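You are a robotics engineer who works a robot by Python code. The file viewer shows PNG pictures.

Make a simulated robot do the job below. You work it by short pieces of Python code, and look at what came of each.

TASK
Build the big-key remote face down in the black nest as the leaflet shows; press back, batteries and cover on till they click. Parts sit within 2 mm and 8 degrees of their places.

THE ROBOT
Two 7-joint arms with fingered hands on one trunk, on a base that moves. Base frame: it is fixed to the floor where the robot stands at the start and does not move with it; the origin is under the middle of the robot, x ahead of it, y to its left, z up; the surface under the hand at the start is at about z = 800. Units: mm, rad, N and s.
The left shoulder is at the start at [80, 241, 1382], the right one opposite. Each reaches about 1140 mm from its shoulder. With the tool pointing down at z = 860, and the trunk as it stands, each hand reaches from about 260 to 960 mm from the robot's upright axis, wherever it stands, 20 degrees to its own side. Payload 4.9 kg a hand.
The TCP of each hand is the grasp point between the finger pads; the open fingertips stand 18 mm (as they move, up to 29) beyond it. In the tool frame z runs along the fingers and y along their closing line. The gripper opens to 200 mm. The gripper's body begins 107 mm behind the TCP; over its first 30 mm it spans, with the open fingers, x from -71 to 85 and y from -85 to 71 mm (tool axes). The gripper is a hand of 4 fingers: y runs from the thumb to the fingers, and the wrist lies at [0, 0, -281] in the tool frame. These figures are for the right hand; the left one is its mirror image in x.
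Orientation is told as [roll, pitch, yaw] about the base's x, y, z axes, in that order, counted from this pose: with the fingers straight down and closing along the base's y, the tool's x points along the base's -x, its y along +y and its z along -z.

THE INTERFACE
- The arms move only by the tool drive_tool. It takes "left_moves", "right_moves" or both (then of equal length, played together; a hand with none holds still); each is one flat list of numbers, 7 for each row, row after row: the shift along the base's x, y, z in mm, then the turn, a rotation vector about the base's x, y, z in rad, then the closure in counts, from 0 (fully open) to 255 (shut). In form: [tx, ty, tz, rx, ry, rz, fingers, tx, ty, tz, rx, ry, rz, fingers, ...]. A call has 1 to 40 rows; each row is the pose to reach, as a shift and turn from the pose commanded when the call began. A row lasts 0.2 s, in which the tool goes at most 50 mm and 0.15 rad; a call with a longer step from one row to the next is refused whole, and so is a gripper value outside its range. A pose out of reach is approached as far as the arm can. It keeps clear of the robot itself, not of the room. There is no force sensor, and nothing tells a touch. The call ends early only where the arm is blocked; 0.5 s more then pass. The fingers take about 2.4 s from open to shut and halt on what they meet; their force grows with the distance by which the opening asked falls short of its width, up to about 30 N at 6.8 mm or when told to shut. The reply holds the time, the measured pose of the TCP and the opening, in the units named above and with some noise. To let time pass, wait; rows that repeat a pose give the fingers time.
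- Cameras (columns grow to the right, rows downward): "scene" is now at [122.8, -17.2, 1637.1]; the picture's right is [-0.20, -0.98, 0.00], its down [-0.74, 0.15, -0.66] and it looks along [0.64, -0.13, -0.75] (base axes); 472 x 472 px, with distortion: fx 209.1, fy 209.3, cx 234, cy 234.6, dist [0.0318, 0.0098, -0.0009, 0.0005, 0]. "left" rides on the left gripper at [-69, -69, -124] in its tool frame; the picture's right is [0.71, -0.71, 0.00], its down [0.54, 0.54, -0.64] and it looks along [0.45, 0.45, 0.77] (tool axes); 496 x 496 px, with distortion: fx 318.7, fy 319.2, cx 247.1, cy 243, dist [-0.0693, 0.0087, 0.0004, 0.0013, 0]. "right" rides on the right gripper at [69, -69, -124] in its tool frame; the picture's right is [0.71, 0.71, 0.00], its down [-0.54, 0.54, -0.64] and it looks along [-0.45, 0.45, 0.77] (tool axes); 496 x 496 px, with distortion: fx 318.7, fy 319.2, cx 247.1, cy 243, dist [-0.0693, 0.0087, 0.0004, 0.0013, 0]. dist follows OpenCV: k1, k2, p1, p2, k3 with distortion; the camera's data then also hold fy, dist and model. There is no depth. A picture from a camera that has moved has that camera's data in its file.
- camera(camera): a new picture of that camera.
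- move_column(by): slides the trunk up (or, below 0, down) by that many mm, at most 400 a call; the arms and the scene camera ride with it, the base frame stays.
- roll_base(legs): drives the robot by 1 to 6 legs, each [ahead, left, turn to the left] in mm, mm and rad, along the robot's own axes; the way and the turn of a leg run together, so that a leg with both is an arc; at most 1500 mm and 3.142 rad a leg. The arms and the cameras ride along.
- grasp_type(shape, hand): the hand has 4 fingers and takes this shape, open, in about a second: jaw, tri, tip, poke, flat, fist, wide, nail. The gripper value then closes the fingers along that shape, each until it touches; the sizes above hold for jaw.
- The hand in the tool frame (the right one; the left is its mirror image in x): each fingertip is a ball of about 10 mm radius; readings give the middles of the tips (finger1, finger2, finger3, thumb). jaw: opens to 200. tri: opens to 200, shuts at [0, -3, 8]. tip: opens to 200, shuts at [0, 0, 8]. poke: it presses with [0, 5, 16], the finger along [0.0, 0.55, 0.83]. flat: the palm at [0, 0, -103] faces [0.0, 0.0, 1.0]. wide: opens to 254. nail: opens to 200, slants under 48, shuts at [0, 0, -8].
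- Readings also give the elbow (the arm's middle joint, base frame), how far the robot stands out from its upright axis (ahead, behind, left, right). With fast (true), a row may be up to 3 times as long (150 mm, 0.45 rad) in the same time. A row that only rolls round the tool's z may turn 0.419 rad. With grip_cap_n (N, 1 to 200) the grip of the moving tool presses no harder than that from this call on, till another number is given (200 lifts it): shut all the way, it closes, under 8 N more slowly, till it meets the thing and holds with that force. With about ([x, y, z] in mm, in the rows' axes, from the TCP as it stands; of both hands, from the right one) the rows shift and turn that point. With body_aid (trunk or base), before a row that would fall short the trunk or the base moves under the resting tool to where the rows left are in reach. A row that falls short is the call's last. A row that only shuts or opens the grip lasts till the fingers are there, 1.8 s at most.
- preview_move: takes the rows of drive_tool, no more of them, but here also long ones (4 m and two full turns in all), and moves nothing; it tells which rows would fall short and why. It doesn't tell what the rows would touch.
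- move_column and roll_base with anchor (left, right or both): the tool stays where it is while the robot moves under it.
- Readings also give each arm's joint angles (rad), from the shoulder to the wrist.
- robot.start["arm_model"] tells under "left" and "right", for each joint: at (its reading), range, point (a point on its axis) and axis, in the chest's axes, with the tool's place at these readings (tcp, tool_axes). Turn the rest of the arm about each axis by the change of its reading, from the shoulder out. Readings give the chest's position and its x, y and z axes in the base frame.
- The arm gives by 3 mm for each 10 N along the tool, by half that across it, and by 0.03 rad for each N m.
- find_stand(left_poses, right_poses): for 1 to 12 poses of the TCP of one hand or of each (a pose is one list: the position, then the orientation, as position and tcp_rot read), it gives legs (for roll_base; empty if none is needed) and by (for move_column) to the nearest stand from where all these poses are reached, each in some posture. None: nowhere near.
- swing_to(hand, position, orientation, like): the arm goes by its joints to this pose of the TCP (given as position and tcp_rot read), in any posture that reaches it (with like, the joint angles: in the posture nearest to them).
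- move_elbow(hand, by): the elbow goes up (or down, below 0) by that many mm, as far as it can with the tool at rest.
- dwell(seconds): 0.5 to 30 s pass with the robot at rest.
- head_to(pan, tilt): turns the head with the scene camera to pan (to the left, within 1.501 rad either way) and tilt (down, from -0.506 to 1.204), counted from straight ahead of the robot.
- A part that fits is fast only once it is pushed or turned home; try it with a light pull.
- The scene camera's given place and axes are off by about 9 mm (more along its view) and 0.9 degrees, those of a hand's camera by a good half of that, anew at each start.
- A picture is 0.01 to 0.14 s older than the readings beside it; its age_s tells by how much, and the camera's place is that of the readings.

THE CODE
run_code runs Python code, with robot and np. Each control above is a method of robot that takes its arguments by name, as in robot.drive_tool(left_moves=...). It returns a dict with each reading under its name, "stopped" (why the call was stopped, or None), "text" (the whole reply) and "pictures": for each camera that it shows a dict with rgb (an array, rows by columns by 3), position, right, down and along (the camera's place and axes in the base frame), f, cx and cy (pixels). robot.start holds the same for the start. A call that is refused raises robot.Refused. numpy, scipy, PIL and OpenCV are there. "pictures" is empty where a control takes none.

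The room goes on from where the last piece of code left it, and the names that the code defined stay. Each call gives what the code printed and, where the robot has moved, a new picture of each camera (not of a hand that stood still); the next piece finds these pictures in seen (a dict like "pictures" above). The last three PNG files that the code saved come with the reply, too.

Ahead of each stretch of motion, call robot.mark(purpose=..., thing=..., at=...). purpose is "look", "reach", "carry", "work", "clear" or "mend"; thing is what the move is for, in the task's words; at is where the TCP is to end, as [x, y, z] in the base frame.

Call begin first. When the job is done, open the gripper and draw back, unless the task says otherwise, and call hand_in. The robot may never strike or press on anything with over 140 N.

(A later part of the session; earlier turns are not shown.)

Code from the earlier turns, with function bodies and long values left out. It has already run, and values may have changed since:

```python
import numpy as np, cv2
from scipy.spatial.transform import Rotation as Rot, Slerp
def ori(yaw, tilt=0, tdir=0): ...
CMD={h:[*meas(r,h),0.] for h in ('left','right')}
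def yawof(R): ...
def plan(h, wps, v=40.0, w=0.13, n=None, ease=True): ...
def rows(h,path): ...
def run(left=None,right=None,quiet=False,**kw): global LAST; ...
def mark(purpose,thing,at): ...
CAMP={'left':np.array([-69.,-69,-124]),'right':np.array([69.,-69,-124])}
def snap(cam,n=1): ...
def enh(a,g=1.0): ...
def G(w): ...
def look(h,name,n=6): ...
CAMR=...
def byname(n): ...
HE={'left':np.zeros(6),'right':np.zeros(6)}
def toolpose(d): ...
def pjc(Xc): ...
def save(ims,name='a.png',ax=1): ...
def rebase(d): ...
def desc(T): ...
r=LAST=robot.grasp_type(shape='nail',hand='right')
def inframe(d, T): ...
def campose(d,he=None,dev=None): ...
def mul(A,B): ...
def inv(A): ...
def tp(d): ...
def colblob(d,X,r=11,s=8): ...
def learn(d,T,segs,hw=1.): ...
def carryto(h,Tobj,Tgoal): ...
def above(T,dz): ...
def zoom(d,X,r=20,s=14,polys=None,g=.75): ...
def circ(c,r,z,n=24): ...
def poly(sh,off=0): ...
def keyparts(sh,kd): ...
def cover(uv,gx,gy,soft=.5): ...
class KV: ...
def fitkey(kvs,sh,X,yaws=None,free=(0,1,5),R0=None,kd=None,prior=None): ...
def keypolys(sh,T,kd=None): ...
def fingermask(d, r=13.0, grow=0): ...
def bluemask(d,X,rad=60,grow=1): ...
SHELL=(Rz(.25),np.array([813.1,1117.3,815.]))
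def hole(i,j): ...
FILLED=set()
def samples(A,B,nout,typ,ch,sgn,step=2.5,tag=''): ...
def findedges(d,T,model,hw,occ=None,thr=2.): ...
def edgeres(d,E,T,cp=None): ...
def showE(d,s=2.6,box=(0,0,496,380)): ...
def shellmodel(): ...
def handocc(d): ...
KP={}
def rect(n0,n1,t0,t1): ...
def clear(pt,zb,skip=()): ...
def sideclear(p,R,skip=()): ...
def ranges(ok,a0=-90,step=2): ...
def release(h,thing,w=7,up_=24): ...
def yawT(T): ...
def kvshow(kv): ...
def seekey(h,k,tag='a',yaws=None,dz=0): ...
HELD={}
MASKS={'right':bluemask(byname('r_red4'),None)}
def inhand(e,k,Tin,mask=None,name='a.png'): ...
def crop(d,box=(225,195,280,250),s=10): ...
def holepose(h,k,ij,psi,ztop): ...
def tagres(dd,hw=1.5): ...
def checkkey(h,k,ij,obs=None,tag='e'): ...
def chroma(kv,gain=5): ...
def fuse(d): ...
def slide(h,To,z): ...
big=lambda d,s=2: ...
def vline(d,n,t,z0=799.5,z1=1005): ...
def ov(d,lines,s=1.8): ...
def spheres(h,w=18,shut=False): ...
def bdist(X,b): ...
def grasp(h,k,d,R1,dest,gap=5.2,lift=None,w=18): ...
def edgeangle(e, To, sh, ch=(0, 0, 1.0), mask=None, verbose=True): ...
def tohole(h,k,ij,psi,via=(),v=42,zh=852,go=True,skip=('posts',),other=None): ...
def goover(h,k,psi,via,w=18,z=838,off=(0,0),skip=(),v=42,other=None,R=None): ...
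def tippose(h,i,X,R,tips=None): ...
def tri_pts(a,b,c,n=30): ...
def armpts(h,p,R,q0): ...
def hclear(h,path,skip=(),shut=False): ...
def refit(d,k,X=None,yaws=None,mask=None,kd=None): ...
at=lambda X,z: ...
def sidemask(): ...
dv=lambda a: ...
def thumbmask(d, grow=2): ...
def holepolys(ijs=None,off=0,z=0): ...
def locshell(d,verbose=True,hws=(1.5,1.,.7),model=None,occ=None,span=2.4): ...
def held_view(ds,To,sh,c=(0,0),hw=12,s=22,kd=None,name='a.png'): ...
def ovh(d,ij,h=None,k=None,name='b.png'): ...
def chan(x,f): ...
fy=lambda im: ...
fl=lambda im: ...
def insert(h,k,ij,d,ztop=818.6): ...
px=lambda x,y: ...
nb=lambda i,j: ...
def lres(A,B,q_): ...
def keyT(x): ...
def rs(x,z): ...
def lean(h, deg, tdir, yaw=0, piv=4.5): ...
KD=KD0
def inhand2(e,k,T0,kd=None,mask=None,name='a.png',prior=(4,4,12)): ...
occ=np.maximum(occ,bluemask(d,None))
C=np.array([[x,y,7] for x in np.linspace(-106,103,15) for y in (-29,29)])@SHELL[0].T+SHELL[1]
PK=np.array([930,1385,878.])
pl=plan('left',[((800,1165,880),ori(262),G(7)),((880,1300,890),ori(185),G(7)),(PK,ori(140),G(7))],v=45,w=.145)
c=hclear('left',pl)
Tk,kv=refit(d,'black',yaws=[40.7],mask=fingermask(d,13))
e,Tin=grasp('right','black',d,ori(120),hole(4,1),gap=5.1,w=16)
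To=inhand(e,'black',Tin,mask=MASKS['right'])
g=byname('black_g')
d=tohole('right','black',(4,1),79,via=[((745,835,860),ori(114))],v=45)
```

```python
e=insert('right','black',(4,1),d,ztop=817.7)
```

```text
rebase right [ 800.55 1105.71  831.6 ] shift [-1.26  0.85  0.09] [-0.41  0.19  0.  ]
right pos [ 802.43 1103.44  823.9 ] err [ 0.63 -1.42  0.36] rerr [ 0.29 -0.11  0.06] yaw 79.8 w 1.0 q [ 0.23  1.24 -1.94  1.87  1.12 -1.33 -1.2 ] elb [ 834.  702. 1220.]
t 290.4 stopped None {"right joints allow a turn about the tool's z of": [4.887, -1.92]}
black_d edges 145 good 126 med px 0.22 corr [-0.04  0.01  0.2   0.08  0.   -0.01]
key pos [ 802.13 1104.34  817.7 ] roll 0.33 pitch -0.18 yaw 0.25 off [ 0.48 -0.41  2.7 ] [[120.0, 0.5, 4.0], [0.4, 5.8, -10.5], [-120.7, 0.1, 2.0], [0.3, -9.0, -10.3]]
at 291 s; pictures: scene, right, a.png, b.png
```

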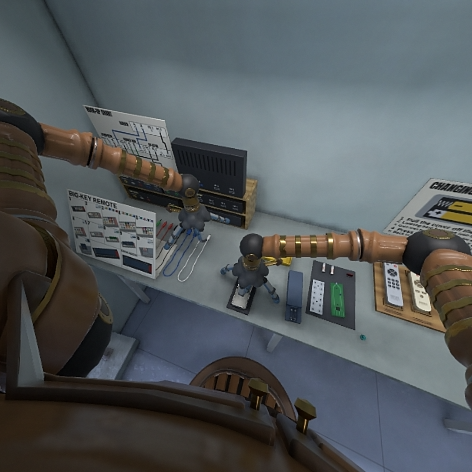

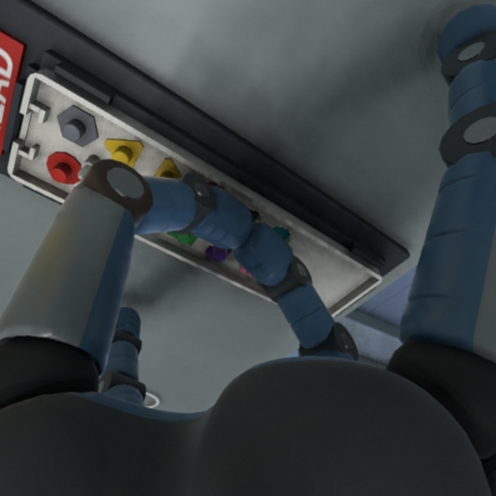

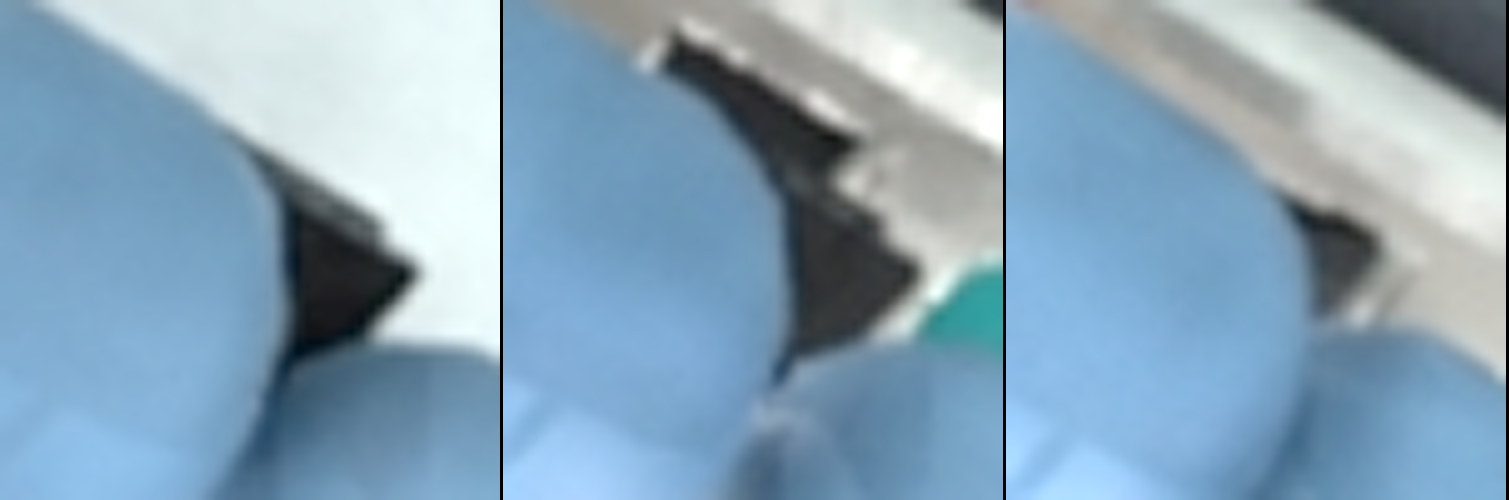

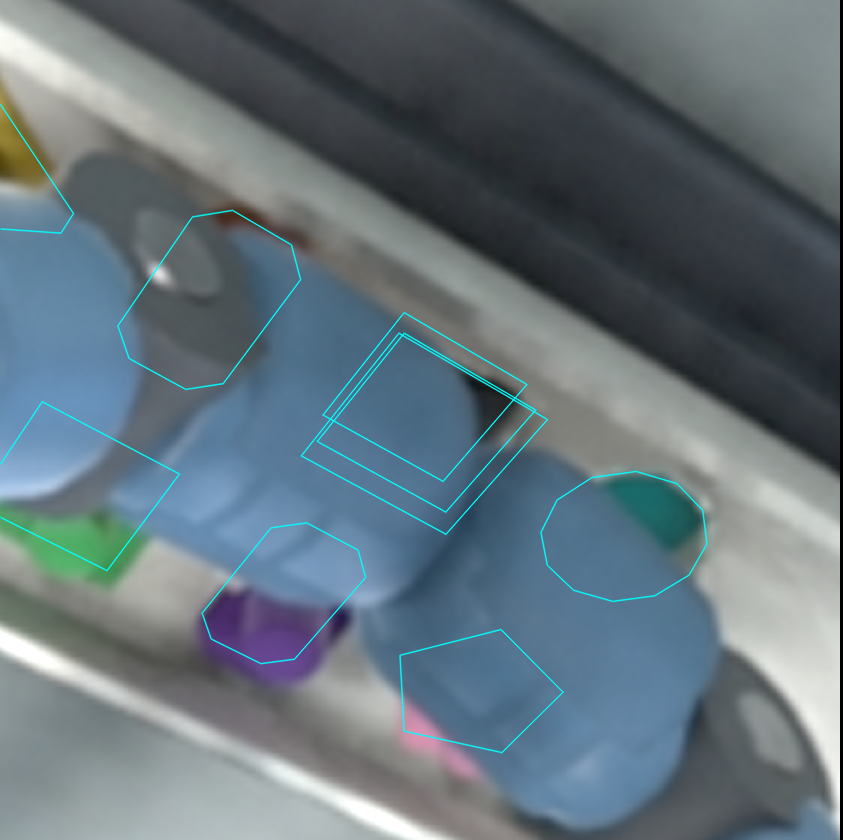

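```python
lp=look('left','l_blk',12);fuse(lp)
save([zoom(lp,hole(4,1),50,8),zoom(e,hole(4,1),110,3.6 if False else 4)],'a.png')
sc=snap('scene',8);save([cv2.resize(enh(sc['rgb'],.7)[230:400,170:400].astype(np.uint8),None,fx=6,fy=6,interpolation=cv2.INTER_CUBIC)],'b.png')
save([big(lp,2)],'c.png');print(LAST['text'])
```

```text
clock: 290.4
left_position: [1601.4, 465.9, 878.4]
left_tcp_rot: [0.007, -0.005, 1.75]
left_gripper_width: 6.8
left_shape: nail
left_fingertips: [[-145.3, -0.5, -13.2], [-0.1, 12.5, -8.0], [145.5, 0.0, -12.7], [-0.6, -13.4, -7.8]]
left_joint angles: [0.998, 1.719, -2.225, 1.888, 1.515, -0.906, -1.412]
left_elbow: [1548.9, 786.3, 1422.6]
right_position: [1323.4, 331.8, 823.9]
right_tcp_rot: [-0.006, -0.009, 0.696]
right_gripper_width: 1.0
right_shape: nail
right_fingertips: [[120.0, 0.5, 4.0], [0.4, 5.8, -10.5], [-120.7, 0.1, 2.0], [0.3, -9.0, -10.3]]
right_joint angles: [0.23, 1.243, -1.943, 1.873, 1.121, -1.33, -1.197]
right_elbow: [1090.1, 3.7, 1219.8]
right joints allow a turn about the tool's z of: [4.887, -1.92]
trunk travel left (down, up): [-396.0, 444.0]
robot x, y, heading: [899.4, 551.0, -0.691]
stands out: [723.0, 300.0, 693.0, 368.0]
chest position: [906.3, 549.6, 1379.4]
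chest axes: [[0.7695, -0.6386, -0.0045], [0.6386, 0.7695, -0.0019], [0.0046, -0.0014, 1.0]]
head pan, tilt: [0.349, 0.901]
at 295 s; pictures: a.png, b.png, c.png
```

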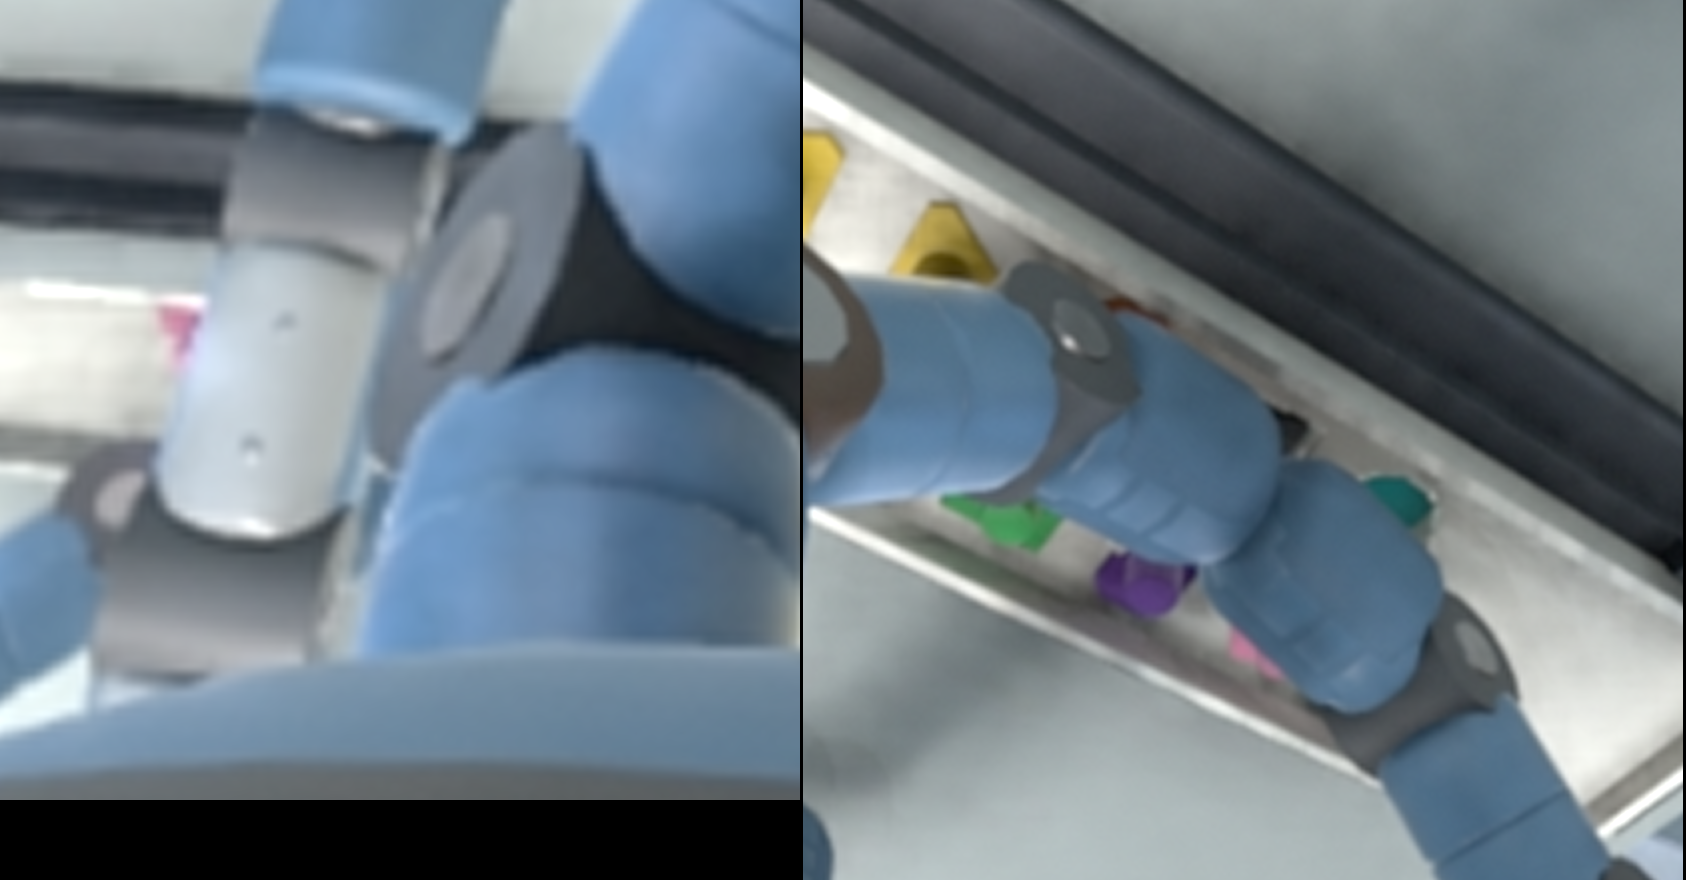

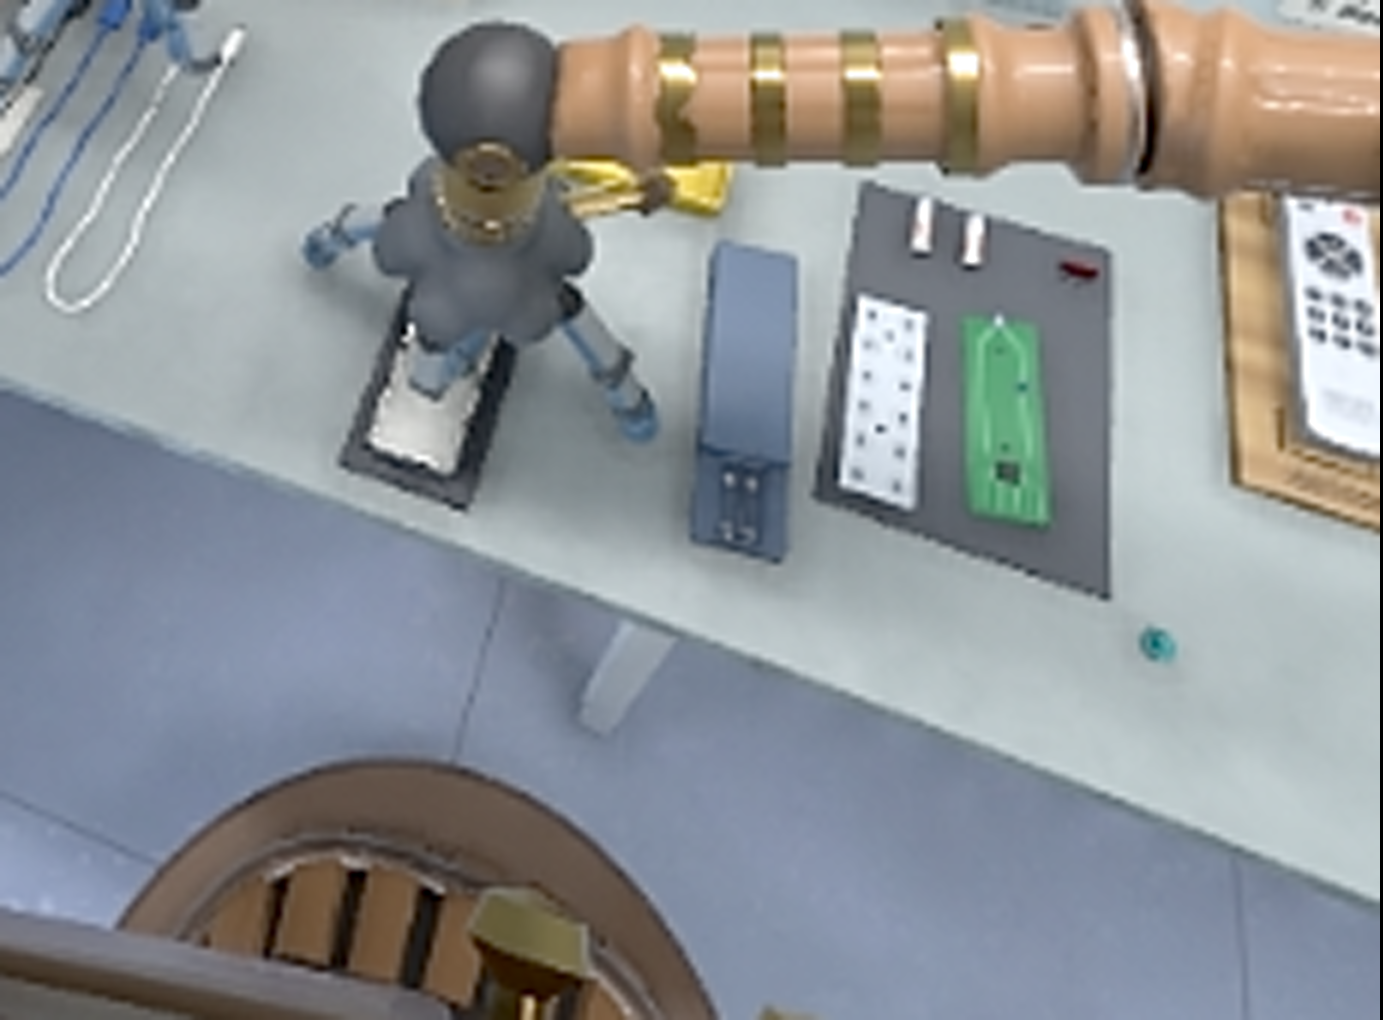

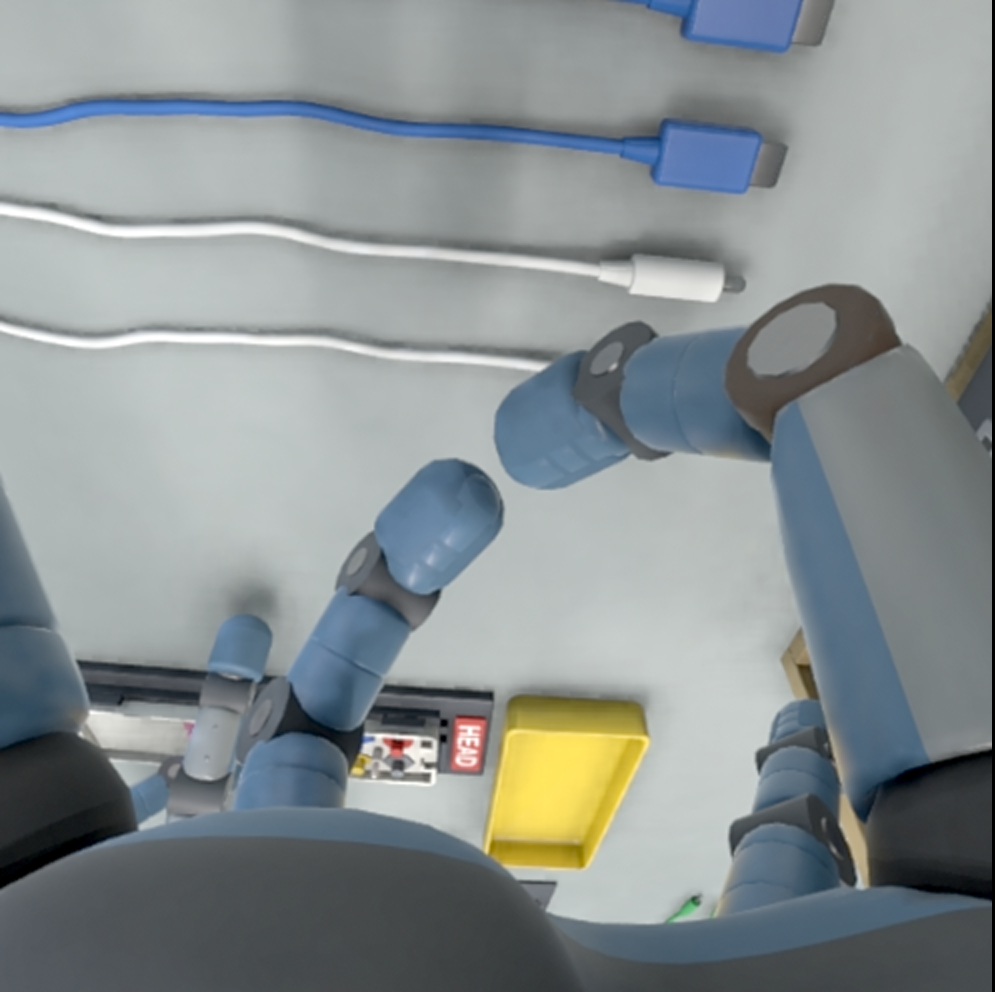

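```python
p0,R0=CMD['right'][0].copy(),CMD['right'][1];mark('mend','black key',p0+[0,0,27])
run(right=[(p0+[0,0,1.5],R0,G(12)),(p0+[0,0,3],R0,G(12)),(p0+[0,0,6],R0,G(12)),(p0+[0,0,14],R0,G(12)),(p0+[0,0,23],R0,G(12)),(p0+[0,0,27],R0,G(12))],grip_cap_n=10)
d=look('right','black_e',16);locshell(d);H=hole(4,1)
save([zoom(d,H,30,10,holepolys()),zoom(d,H,30,10)],'a.png')
```

```text
right pos [ 802.46 1104.5   849.4 ] err [ 0.65 -0.36 -1.14] rerr [ 0.27 -0.22  0.06] yaw 79.8 w 11.7 q [ 0.23  1.28 -1.92  1.91  1.16 -1.35 -1.18] elb [ 838.  698. 1234.]
t 296.4 stopped None {"right joints allow a turn about the tool's z of": [4.712, -1.92]}
black_e edges 173 good 160 med px 0.10 corr [-0.26 -0.18  0.11  0.03  0.03  0.  ]
at 296 s; pictures: scene, right, a.png
```

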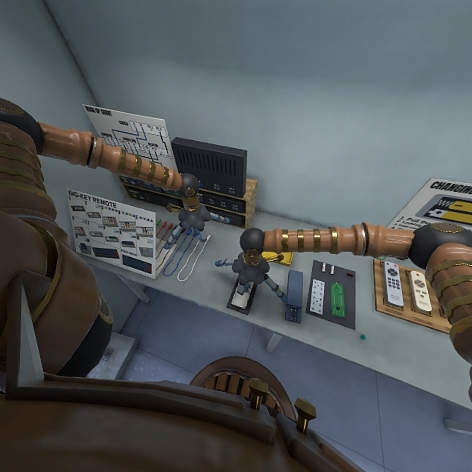

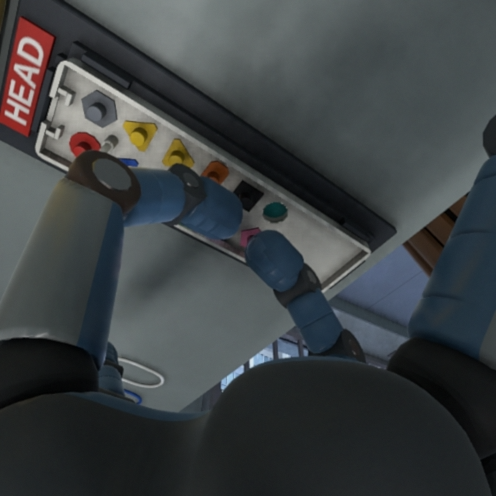

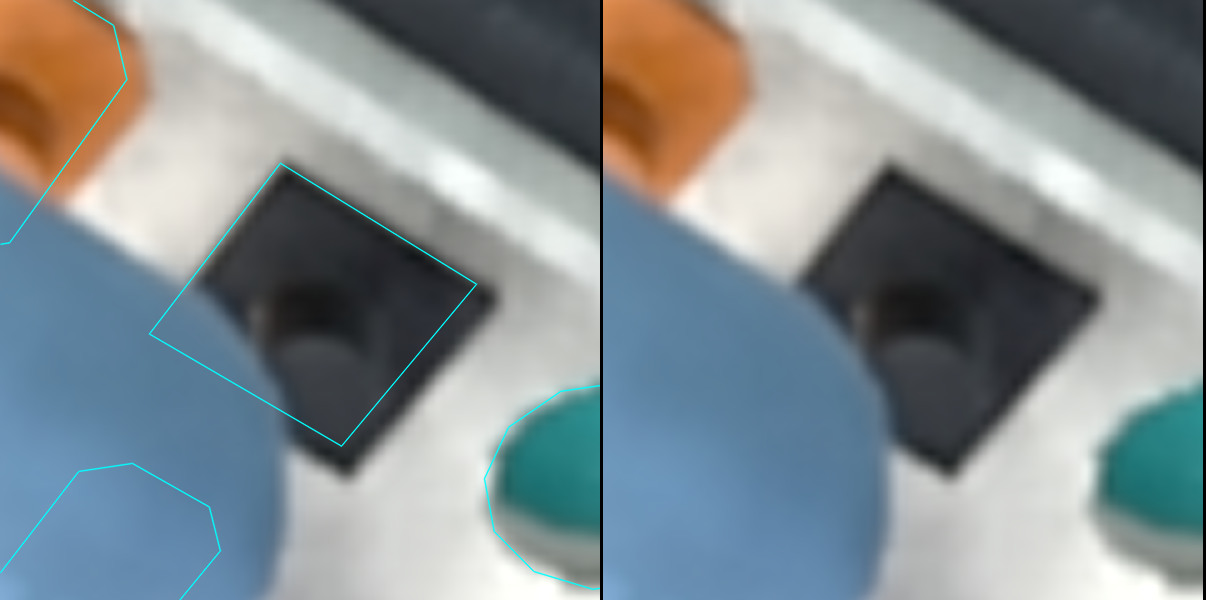

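```python
FILLED.add((4,1));locshell(d)
kv=KV(d,H+[0,0,1.2],1-fingermask(d,12.5));T_,e_=fitkey([kv],'sq',H+[0,0,1.2],yaws=[0],kd=dict(KD,hf=1.25));print(desc(T_),T_[1]-H,e_)
save([zoom(d,H,30,10,keypolys('sq',(SHELL[0],H+[0,0,1.2]))[:2]),zoom(byname('green_e'),hole(3,0),30,10,keypolys('sq',(SHELL[0],hole(3,0)+[0,0,1.2]))[:2])],'a.png')
print(desc(KP['teal']));Tt,kv=refit(byname('black_a2'),'teal',yaws=[0,15])
for psi in range(60,180,8): print(psi,sideclear(Tt[1]+[0,0,5],ori(psi),('k_teal',)))
```

```text
black_e edges 166 good 154 med px 0.10 corr [-0.27 -0.19  0.12  0.03  0.03  0.  ]
pos [ 800.97 1104.62  816.2 ] roll 0.00 pitch 0.00 yaw 0.19 [-0.69 -0.13  1.2 ] 12.864791335587666
pos [761.92 667.9  806.  ] roll 0.00 pitch 0.00 yaw -1.68
teal pos [762.82 669.   806.  ] roll 0.00 pitch 0.00 yaw 8.48 rms 6.5
60 (-2.057319019474897, 'board')
68 (6.6506981362118935, 'board')
76 (2.420070348463273, 'mat')
84 (9.722585560596604, 'mat')
92 (28.944966449842806, 'mat')
100 (47.425122127723846, 'mat')
108 (65.02383471410826, 'mat')
116 (55.6810302734375, 'wood')
124 (39.00762939453125, 'wood')
132 (23.83624267578125, 'wood')
140 (10.46209716796875, 'wood')
148 (-0.8543701171875, 'wood')
156 (-9.12548828125, 'wood')
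164 (8.9661865234375, 'wood')
172 (27.798278808593746, 'wood')
at 296 s; pictures: a.png
```

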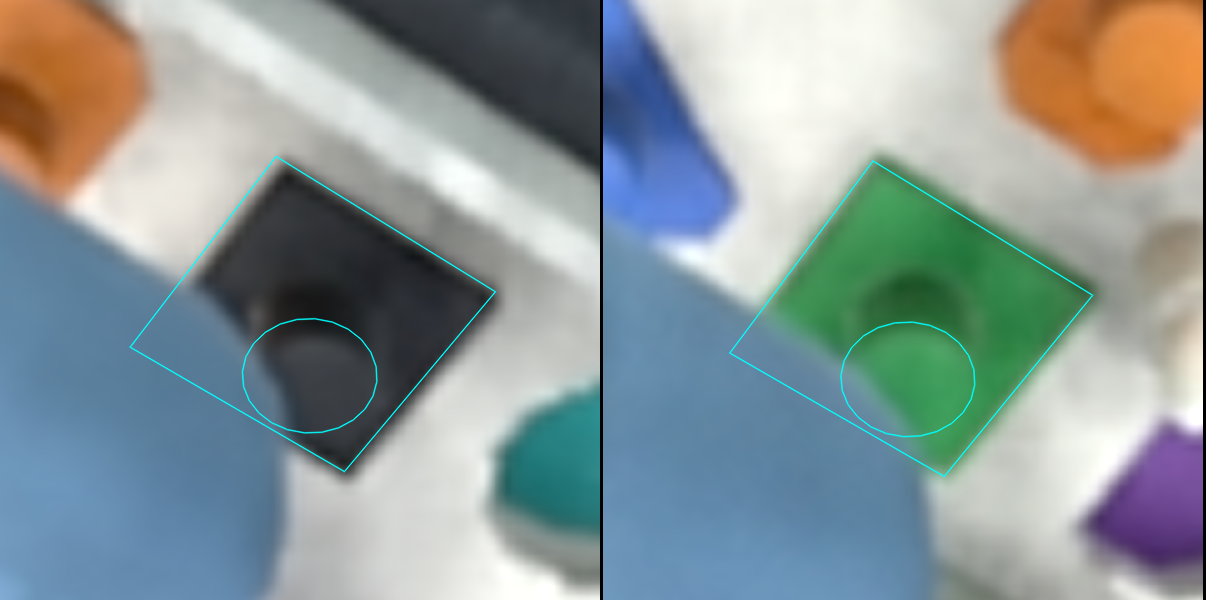

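```python
rebase(d);KP['teal']=Tt
goover('right','teal',100,[((797,1055,864),ori(82)),((765,710,858),ori(99))],w=16,z=839,v=45)
d,T=seekey('right','teal',yaws=[0,8,15,23])
```

```text
rebase right [ 802.6  1104.36  849.21] shift [ 0.79 -0.5  -1.34] [ 0.37 -0.22  0.05]
12 {'posts': (34.5, 0)}
right pos [762.72 668.75 841.1 ] err [-0.11 -0.25  2.1 ] rerr [-0.22 -0.1   0.  ] yaw 100.0 w 16.0 q [ 1.13  1.64 -2.35  2.29  1.04 -0.96 -2.01] elb [ 636.  368. 1379.]
t 300.0 stopped None {"right joints allow a turn about the tool's z of": [5.934, -1.222]}
teal pos [762.46 667.   806.  ] roll 0.00 pitch 0.00 yaw 39.53 rms 4.9 tool [762.95 669.86 840.92]
at 300 s; pictures: scene, right, a.png
```

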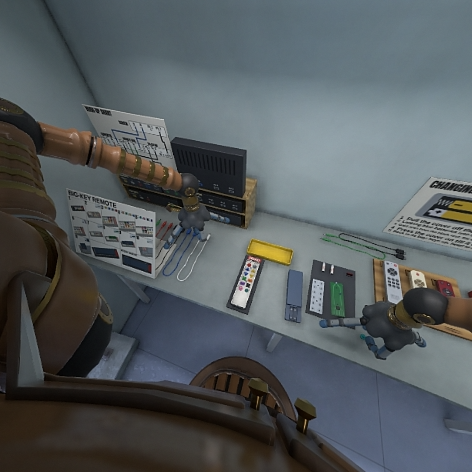

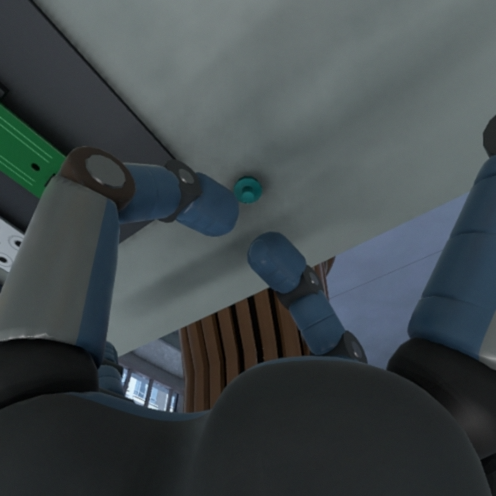

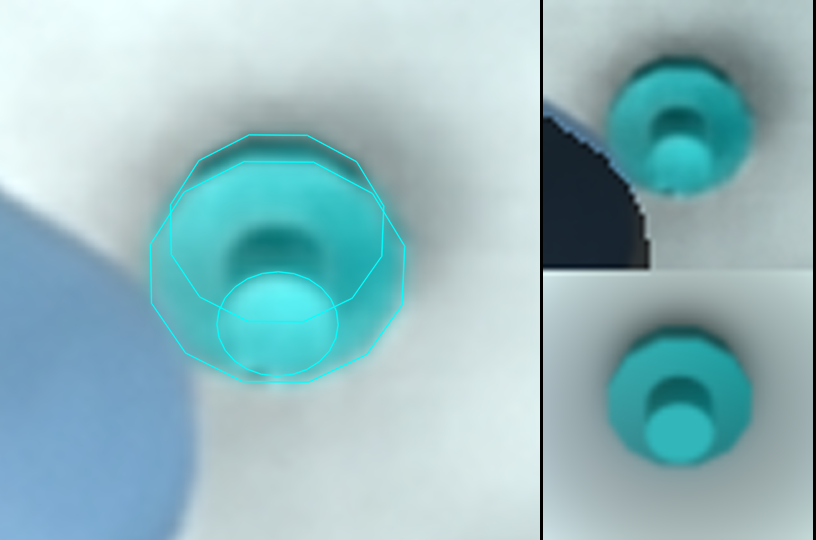

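```python
e,Tin=grasp('right','teal',d,ori(100),hole(5,1),gap=5.1,w=16)
To=inhand(e,'teal',Tin,mask=np.maximum(MASKS['right'],fingermask(e,9)));g=byname('teal_g');print(g['p'],toolpose(g)[0],g['cp'],g['tips'][[1,3]]);held_view([g,e],To,'circ',name='b.png')
```

```text
rebase right [762.95 669.86 840.92] shift [0.13 0.86 1.92] [-0.12 -0.08  0.01]
right pos [760.84 666.79 841.3 ] err [-1.63 -0.21  0.9 ] rerr [-0.18  0.03  0.  ] yaw 100.0 w 2.8 q [ 1.18  1.6  -2.33  2.28  1.04 -1.   -2.06] elb [ 622.  358. 1365.]
t 304.0 stopped None {"right joints allow a turn about the tool's z of": [5.934, -1.222]}
[[122.6, 0.4, 4.0], [0.4, 10.0, -9.1], [-121.6, -0.4, 2.8], [0.1, -10.9, -7.6]]
expected in hand [-0.78 -0.36  4.5 ]
in hand [-1.93  0.07  4.5 ] turned by -0.0 rms 1.0 tips mid -0.5
[761.99 665.41 811.4 ] [762.49 666.93 810.5 ] [762.46 667.   810.4 ] [[  0.4  10.   -9.1]
 [  0.1 -10.9  -9. ]]
at 304 s; pictures: scene, right, a.png, b.png
```

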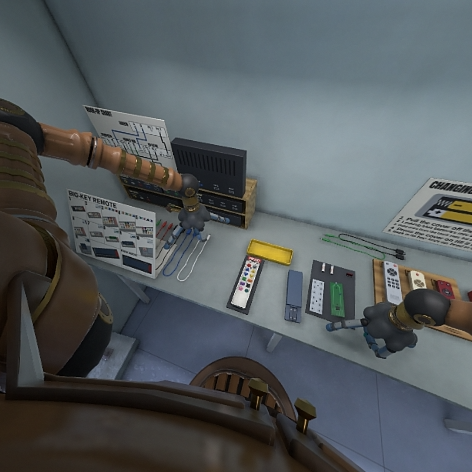

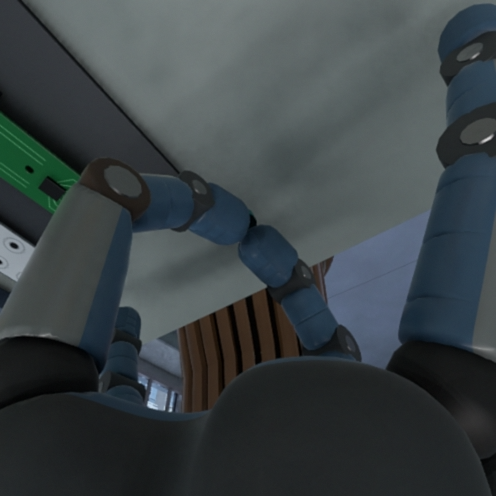

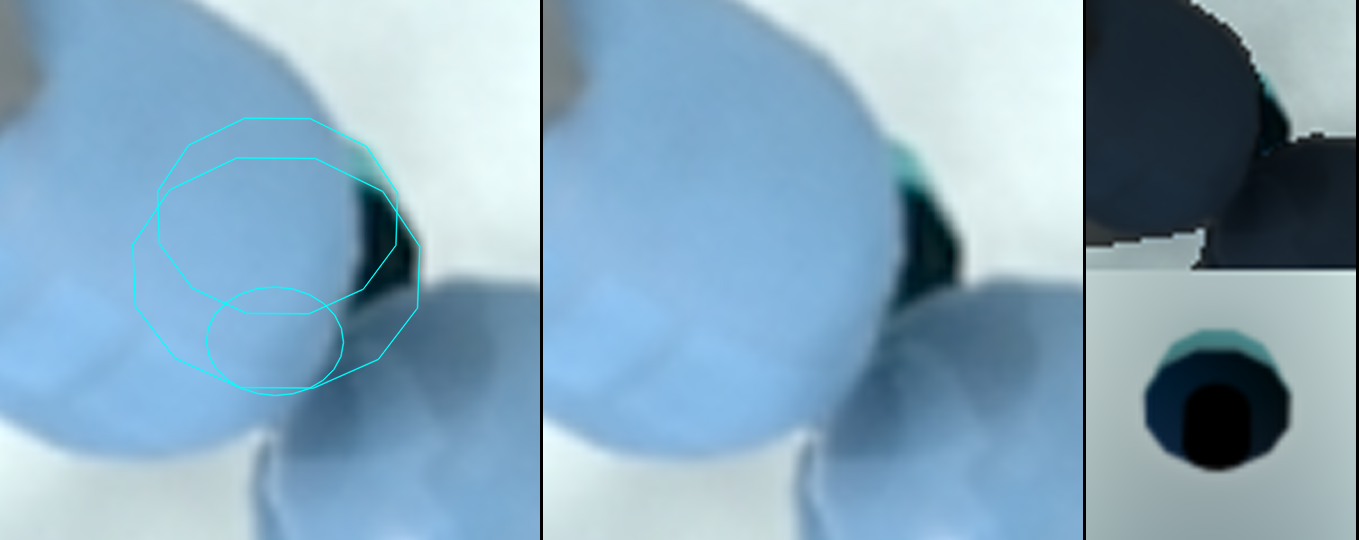

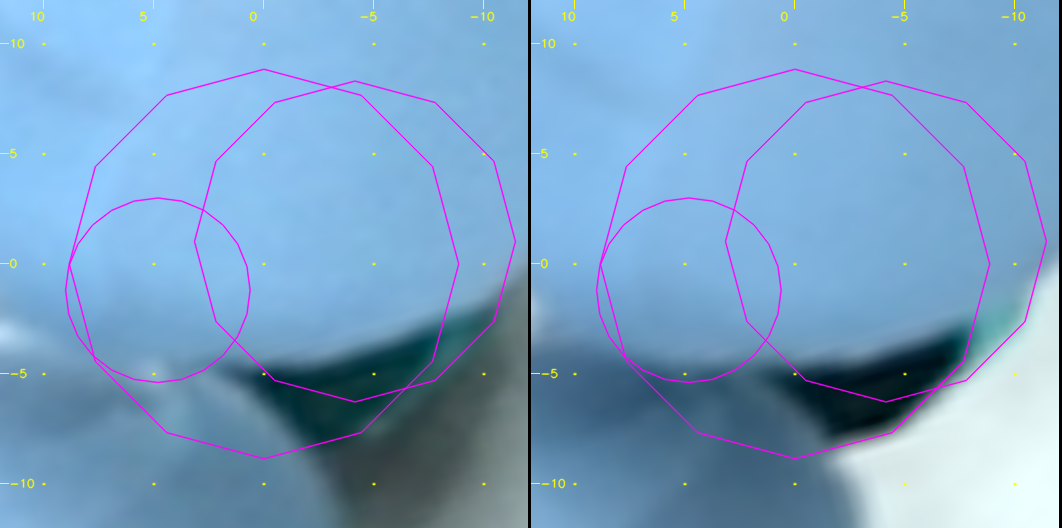

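```python
HELD['right']=slide('right',(To[0],To[1]+[.15,0,0]),4.8);print(HELD['right'][1]);rebase(e)
d=tohole('right','teal',(5,1),90.7,via=[((764,715,860),ori(99))],v=45);ovh(d,(5,1),'right','teal');print(d['tips'][[1,3]]);held_view([e,d],HELD['right'],'circ',name='c.png')
```

```text
[-1.95  0.22  4.8 ]
rebase right [761.33 667.13 840.54] shift [-1.14  0.13  0.14] [-0.16 -0.02 -0.01]
goal [ 778.9 1102.7  830.3] yaw 90.7 side (20.560658433370893, 'back')
13 {}
right pos [ 780.32 1101.51  830.6 ] err [ 1.42 -1.2   0.3 ] rerr [ 0.11  0.46 -0.04] yaw 90.7 w 0.9 q [ 0.24  1.22 -1.93  1.92  1.11 -1.38 -1.36] elb [ 830.  696. 1209.]
t 308.0 stopped None {"right joints allow a turn about the tool's z of": [4.887, -1.745]}
teal_c edges 109 good 109 med px 0.09 corr [ 0.66 -0.09  0.54 -0.04 -0.03  0.02]
key pos [ 780.39 1103.42  825.81] roll 0.36 pitch 0.24 yaw 30.23 off [ 1.74 -1.23 10.81]
[[ -0.2  10.4  -8.4]
 [ -0.3 -10.1  -8. ]]
at 308 s; pictures: scene, right, a.png, b.png, c.png
```

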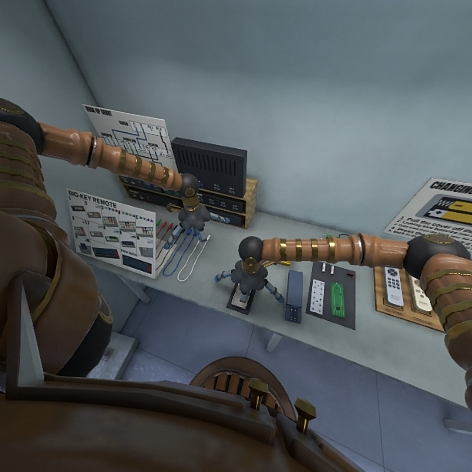

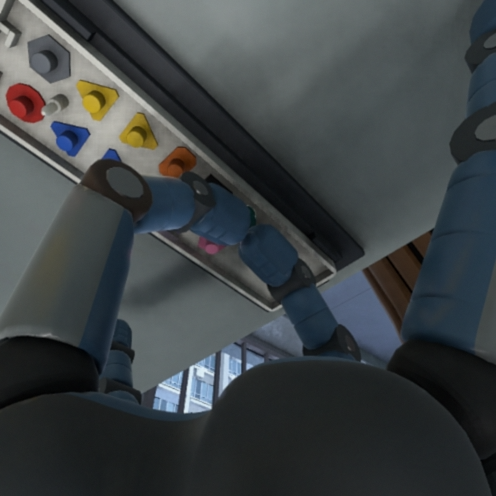

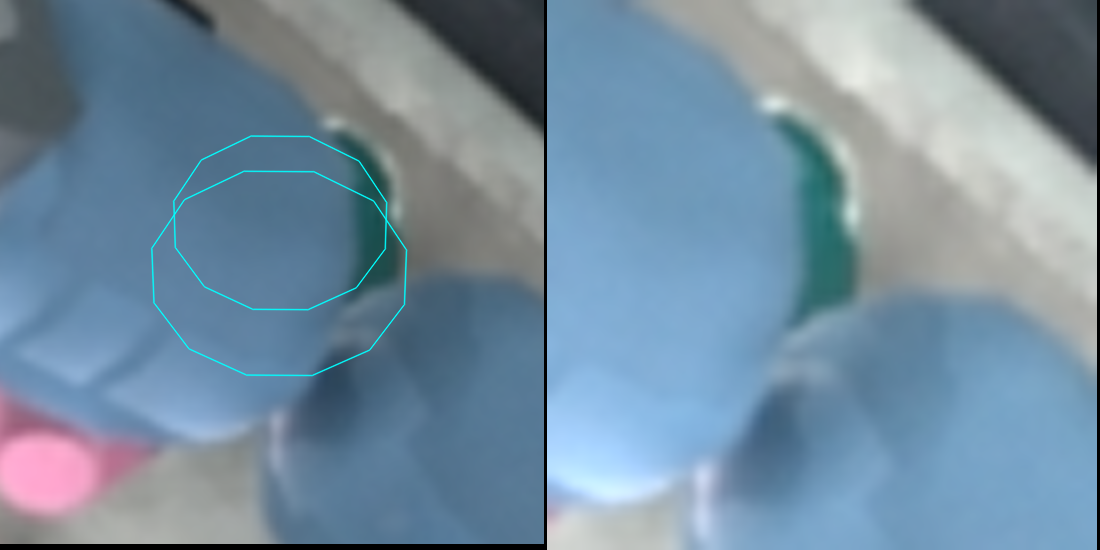

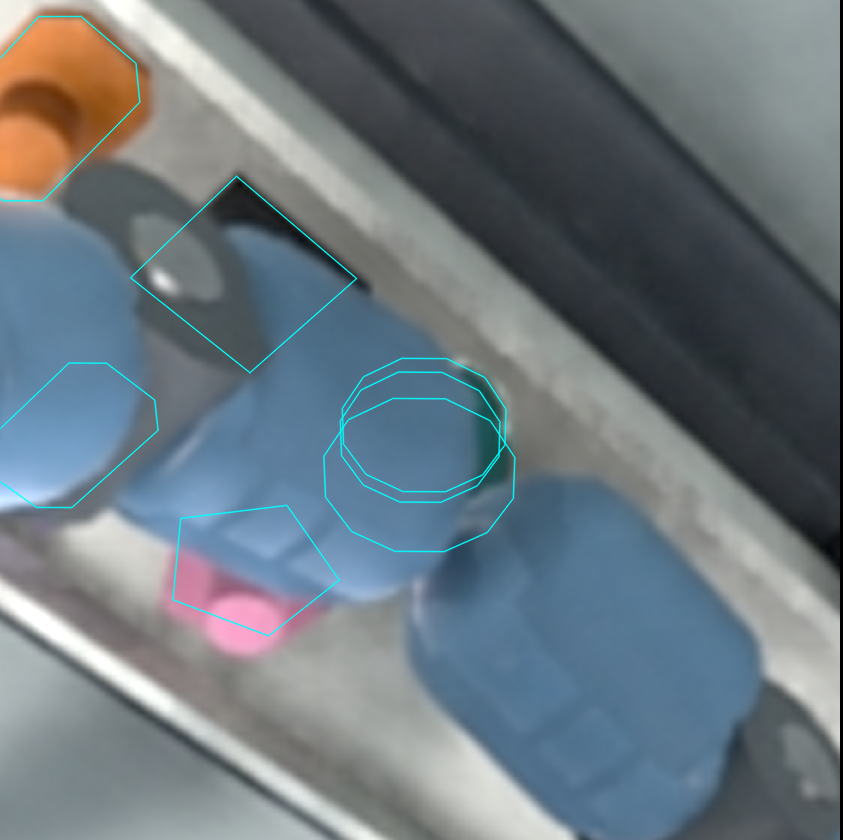

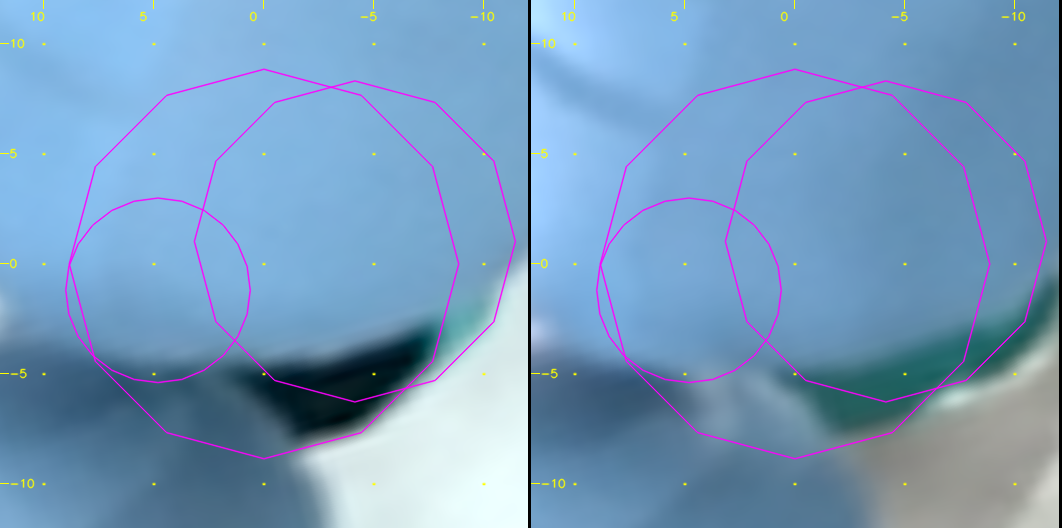

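```python
HELD['right']=(HELD['right'][0],np.array([-2.15,.15,5.0]))
def insert(h,k,ij,d,ztop=818.6):
    rebase(d);p,R=holepose(h,k,ij,yawof(CMD[h][1]),ztop);p0=CMD[h][0];ax=np.array([0,0,1.]);D=(p0-p)[2]
    sl=Slerp([0,1],Rot.from_matrix(np.array([CMD[h][1],R])))
    st=[(.92,.8),(.8,1),(.66,1),(.5,1),(.33,1),(.15,1),(0,1),(-.02,1)]
    run(**{h:[(p+ax*D*s,sl(u).as_matrix(),G(0)) for s,u in st]})
    e=look(h,k+'_d');locshell(e);Tk=mul(tp(e),HELD[h]);print('key',desc(Tk),'off',(Tk[1]-hole(*ij)),LAST[h+'_fingertips'])
    bx=(222,190,272,240)
    save([crop(byname(k+'_b'),bx),crop(d,bx),crop(e,bx)],'a.png');ovh(e,ij,h,k);return e
e=insert('right','teal',(5,1),d,ztop=818.2)
```

```text
rebase right [ 780.67 1101.46  830.61] shift [ 1.77 -1.24  0.31] [0.12 0.41 0.04]
right pos [ 778.92 1100.85  824.4 ] err [ 0.08 -1.65  1.35] rerr [-0.11 -0.29 -0.02] yaw 90.7 w 2.3 q [ 0.24  1.21 -1.93  1.92  1.09 -1.38 -1.35] elb [ 830.  700. 1206.]
t 310.1 stopped None {"right joints allow a turn about the tool's z of": [5.061, -1.745]}
teal_d edges 105 good 104 med px 0.10 corr [ 0.3  -0.03  0.4  -0.06  0.04 -0.06]
key pos [ 778.58 1103.82  820.07] roll -0.20 pitch -0.19 yaw 30.15 off [-0.07 -0.83  5.07] [[122.7, 0.4, 2.1], [-0.2, 10.4, -8.4], [-122.0, 0.6, 3.0], [1.0, -10.1, -8.5]]
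at 310 s; pictures: scene, right, a.png, b.png
```

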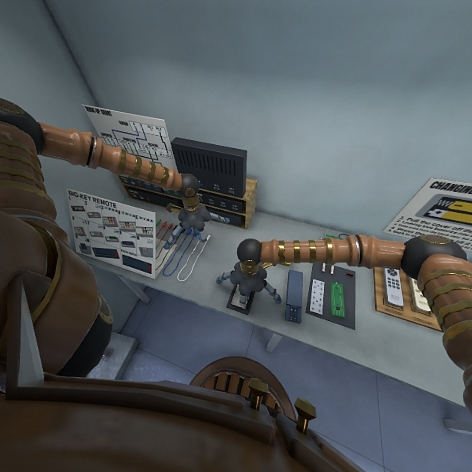

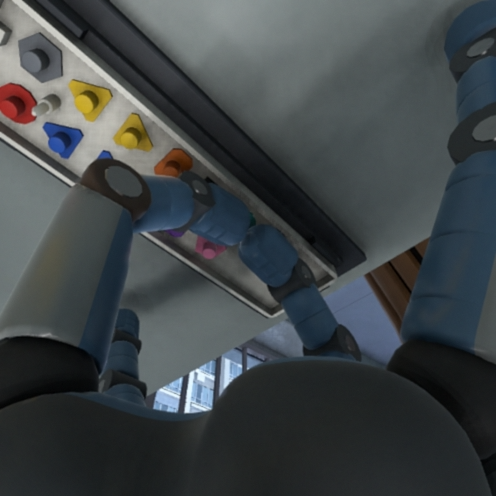

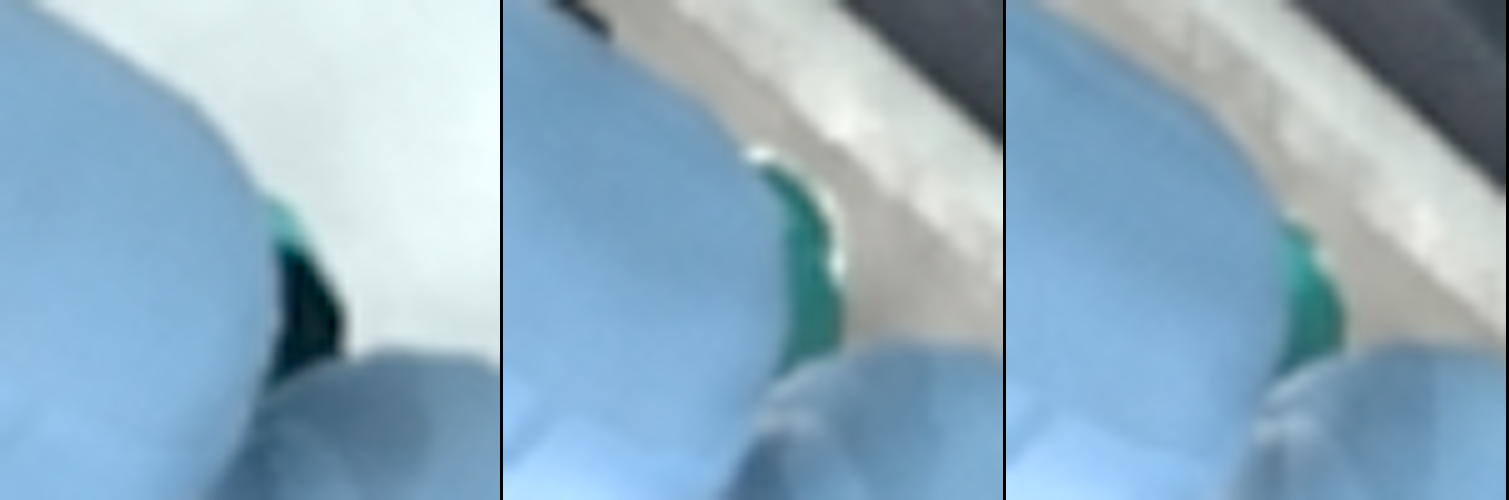

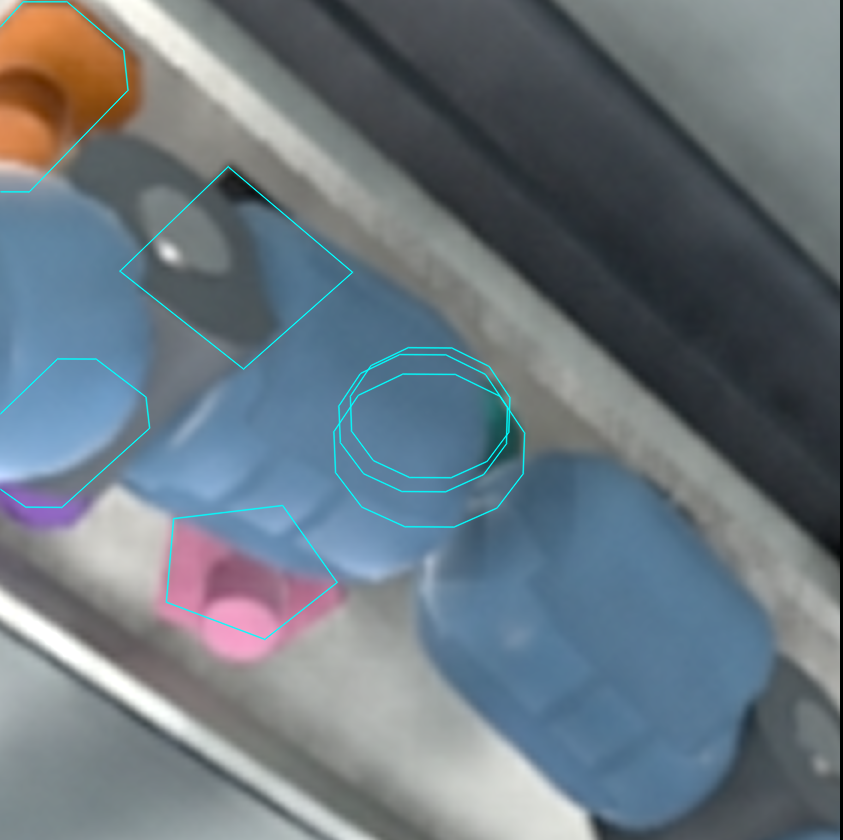

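```python
p0,R0=CMD['right'][0].copy(),CMD['right'][1]
run(right=[(p0+[0,.5,.2],R0,G(0)),(p0+[0,.8,-.3],R0,G(0)),(p0+[0,.6,-.9],R0,G(0)),(p0+[0,.6,-.9],R0,G(0))])
e2=look('right','teal_d2');locshell(e2);print(tp(e2)[1],tp(e)[1],toolpose(e2)[0],toolpose(e)[0],e2['tips'][[1,3]]);print(mul(tp(e2),HELD['right'])[1]-hole(5,1))
bx=(222,190,272,240);save([crop(d,bx),crop(e,bx),crop(e2,bx)],'a.png')
```

```text
right pos [ 779.06 1100.84  824.  ] err [ 0.23 -2.26  1.85] rerr [ 0.   -0.29 -0.02] yaw 90.7 w 2.6 q [ 0.24  1.21 -1.94  1.92  1.09 -1.38 -1.35] elb [ 830.  700. 1206.]
t 311.0 stopped None {"right joints allow a turn about the tool's z of": [5.061, -1.745]}
teal_d2 edges 105 good 102 med px 0.13 corr [ 0.27  0.01  0.3  -0.07  0.04 -0.06]
[ 778.83 1101.7   824.58] [ 778.73 1101.69  825.08] [ 778.05 1102.54  825.46] [ 777.95 1102.58  825.86] [[  0.2  10.1  -8.3]
 [  1.  -10.1  -8.5]]
[ 0.02 -0.81  4.58]
at 311 s; pictures: scene, a.png
```

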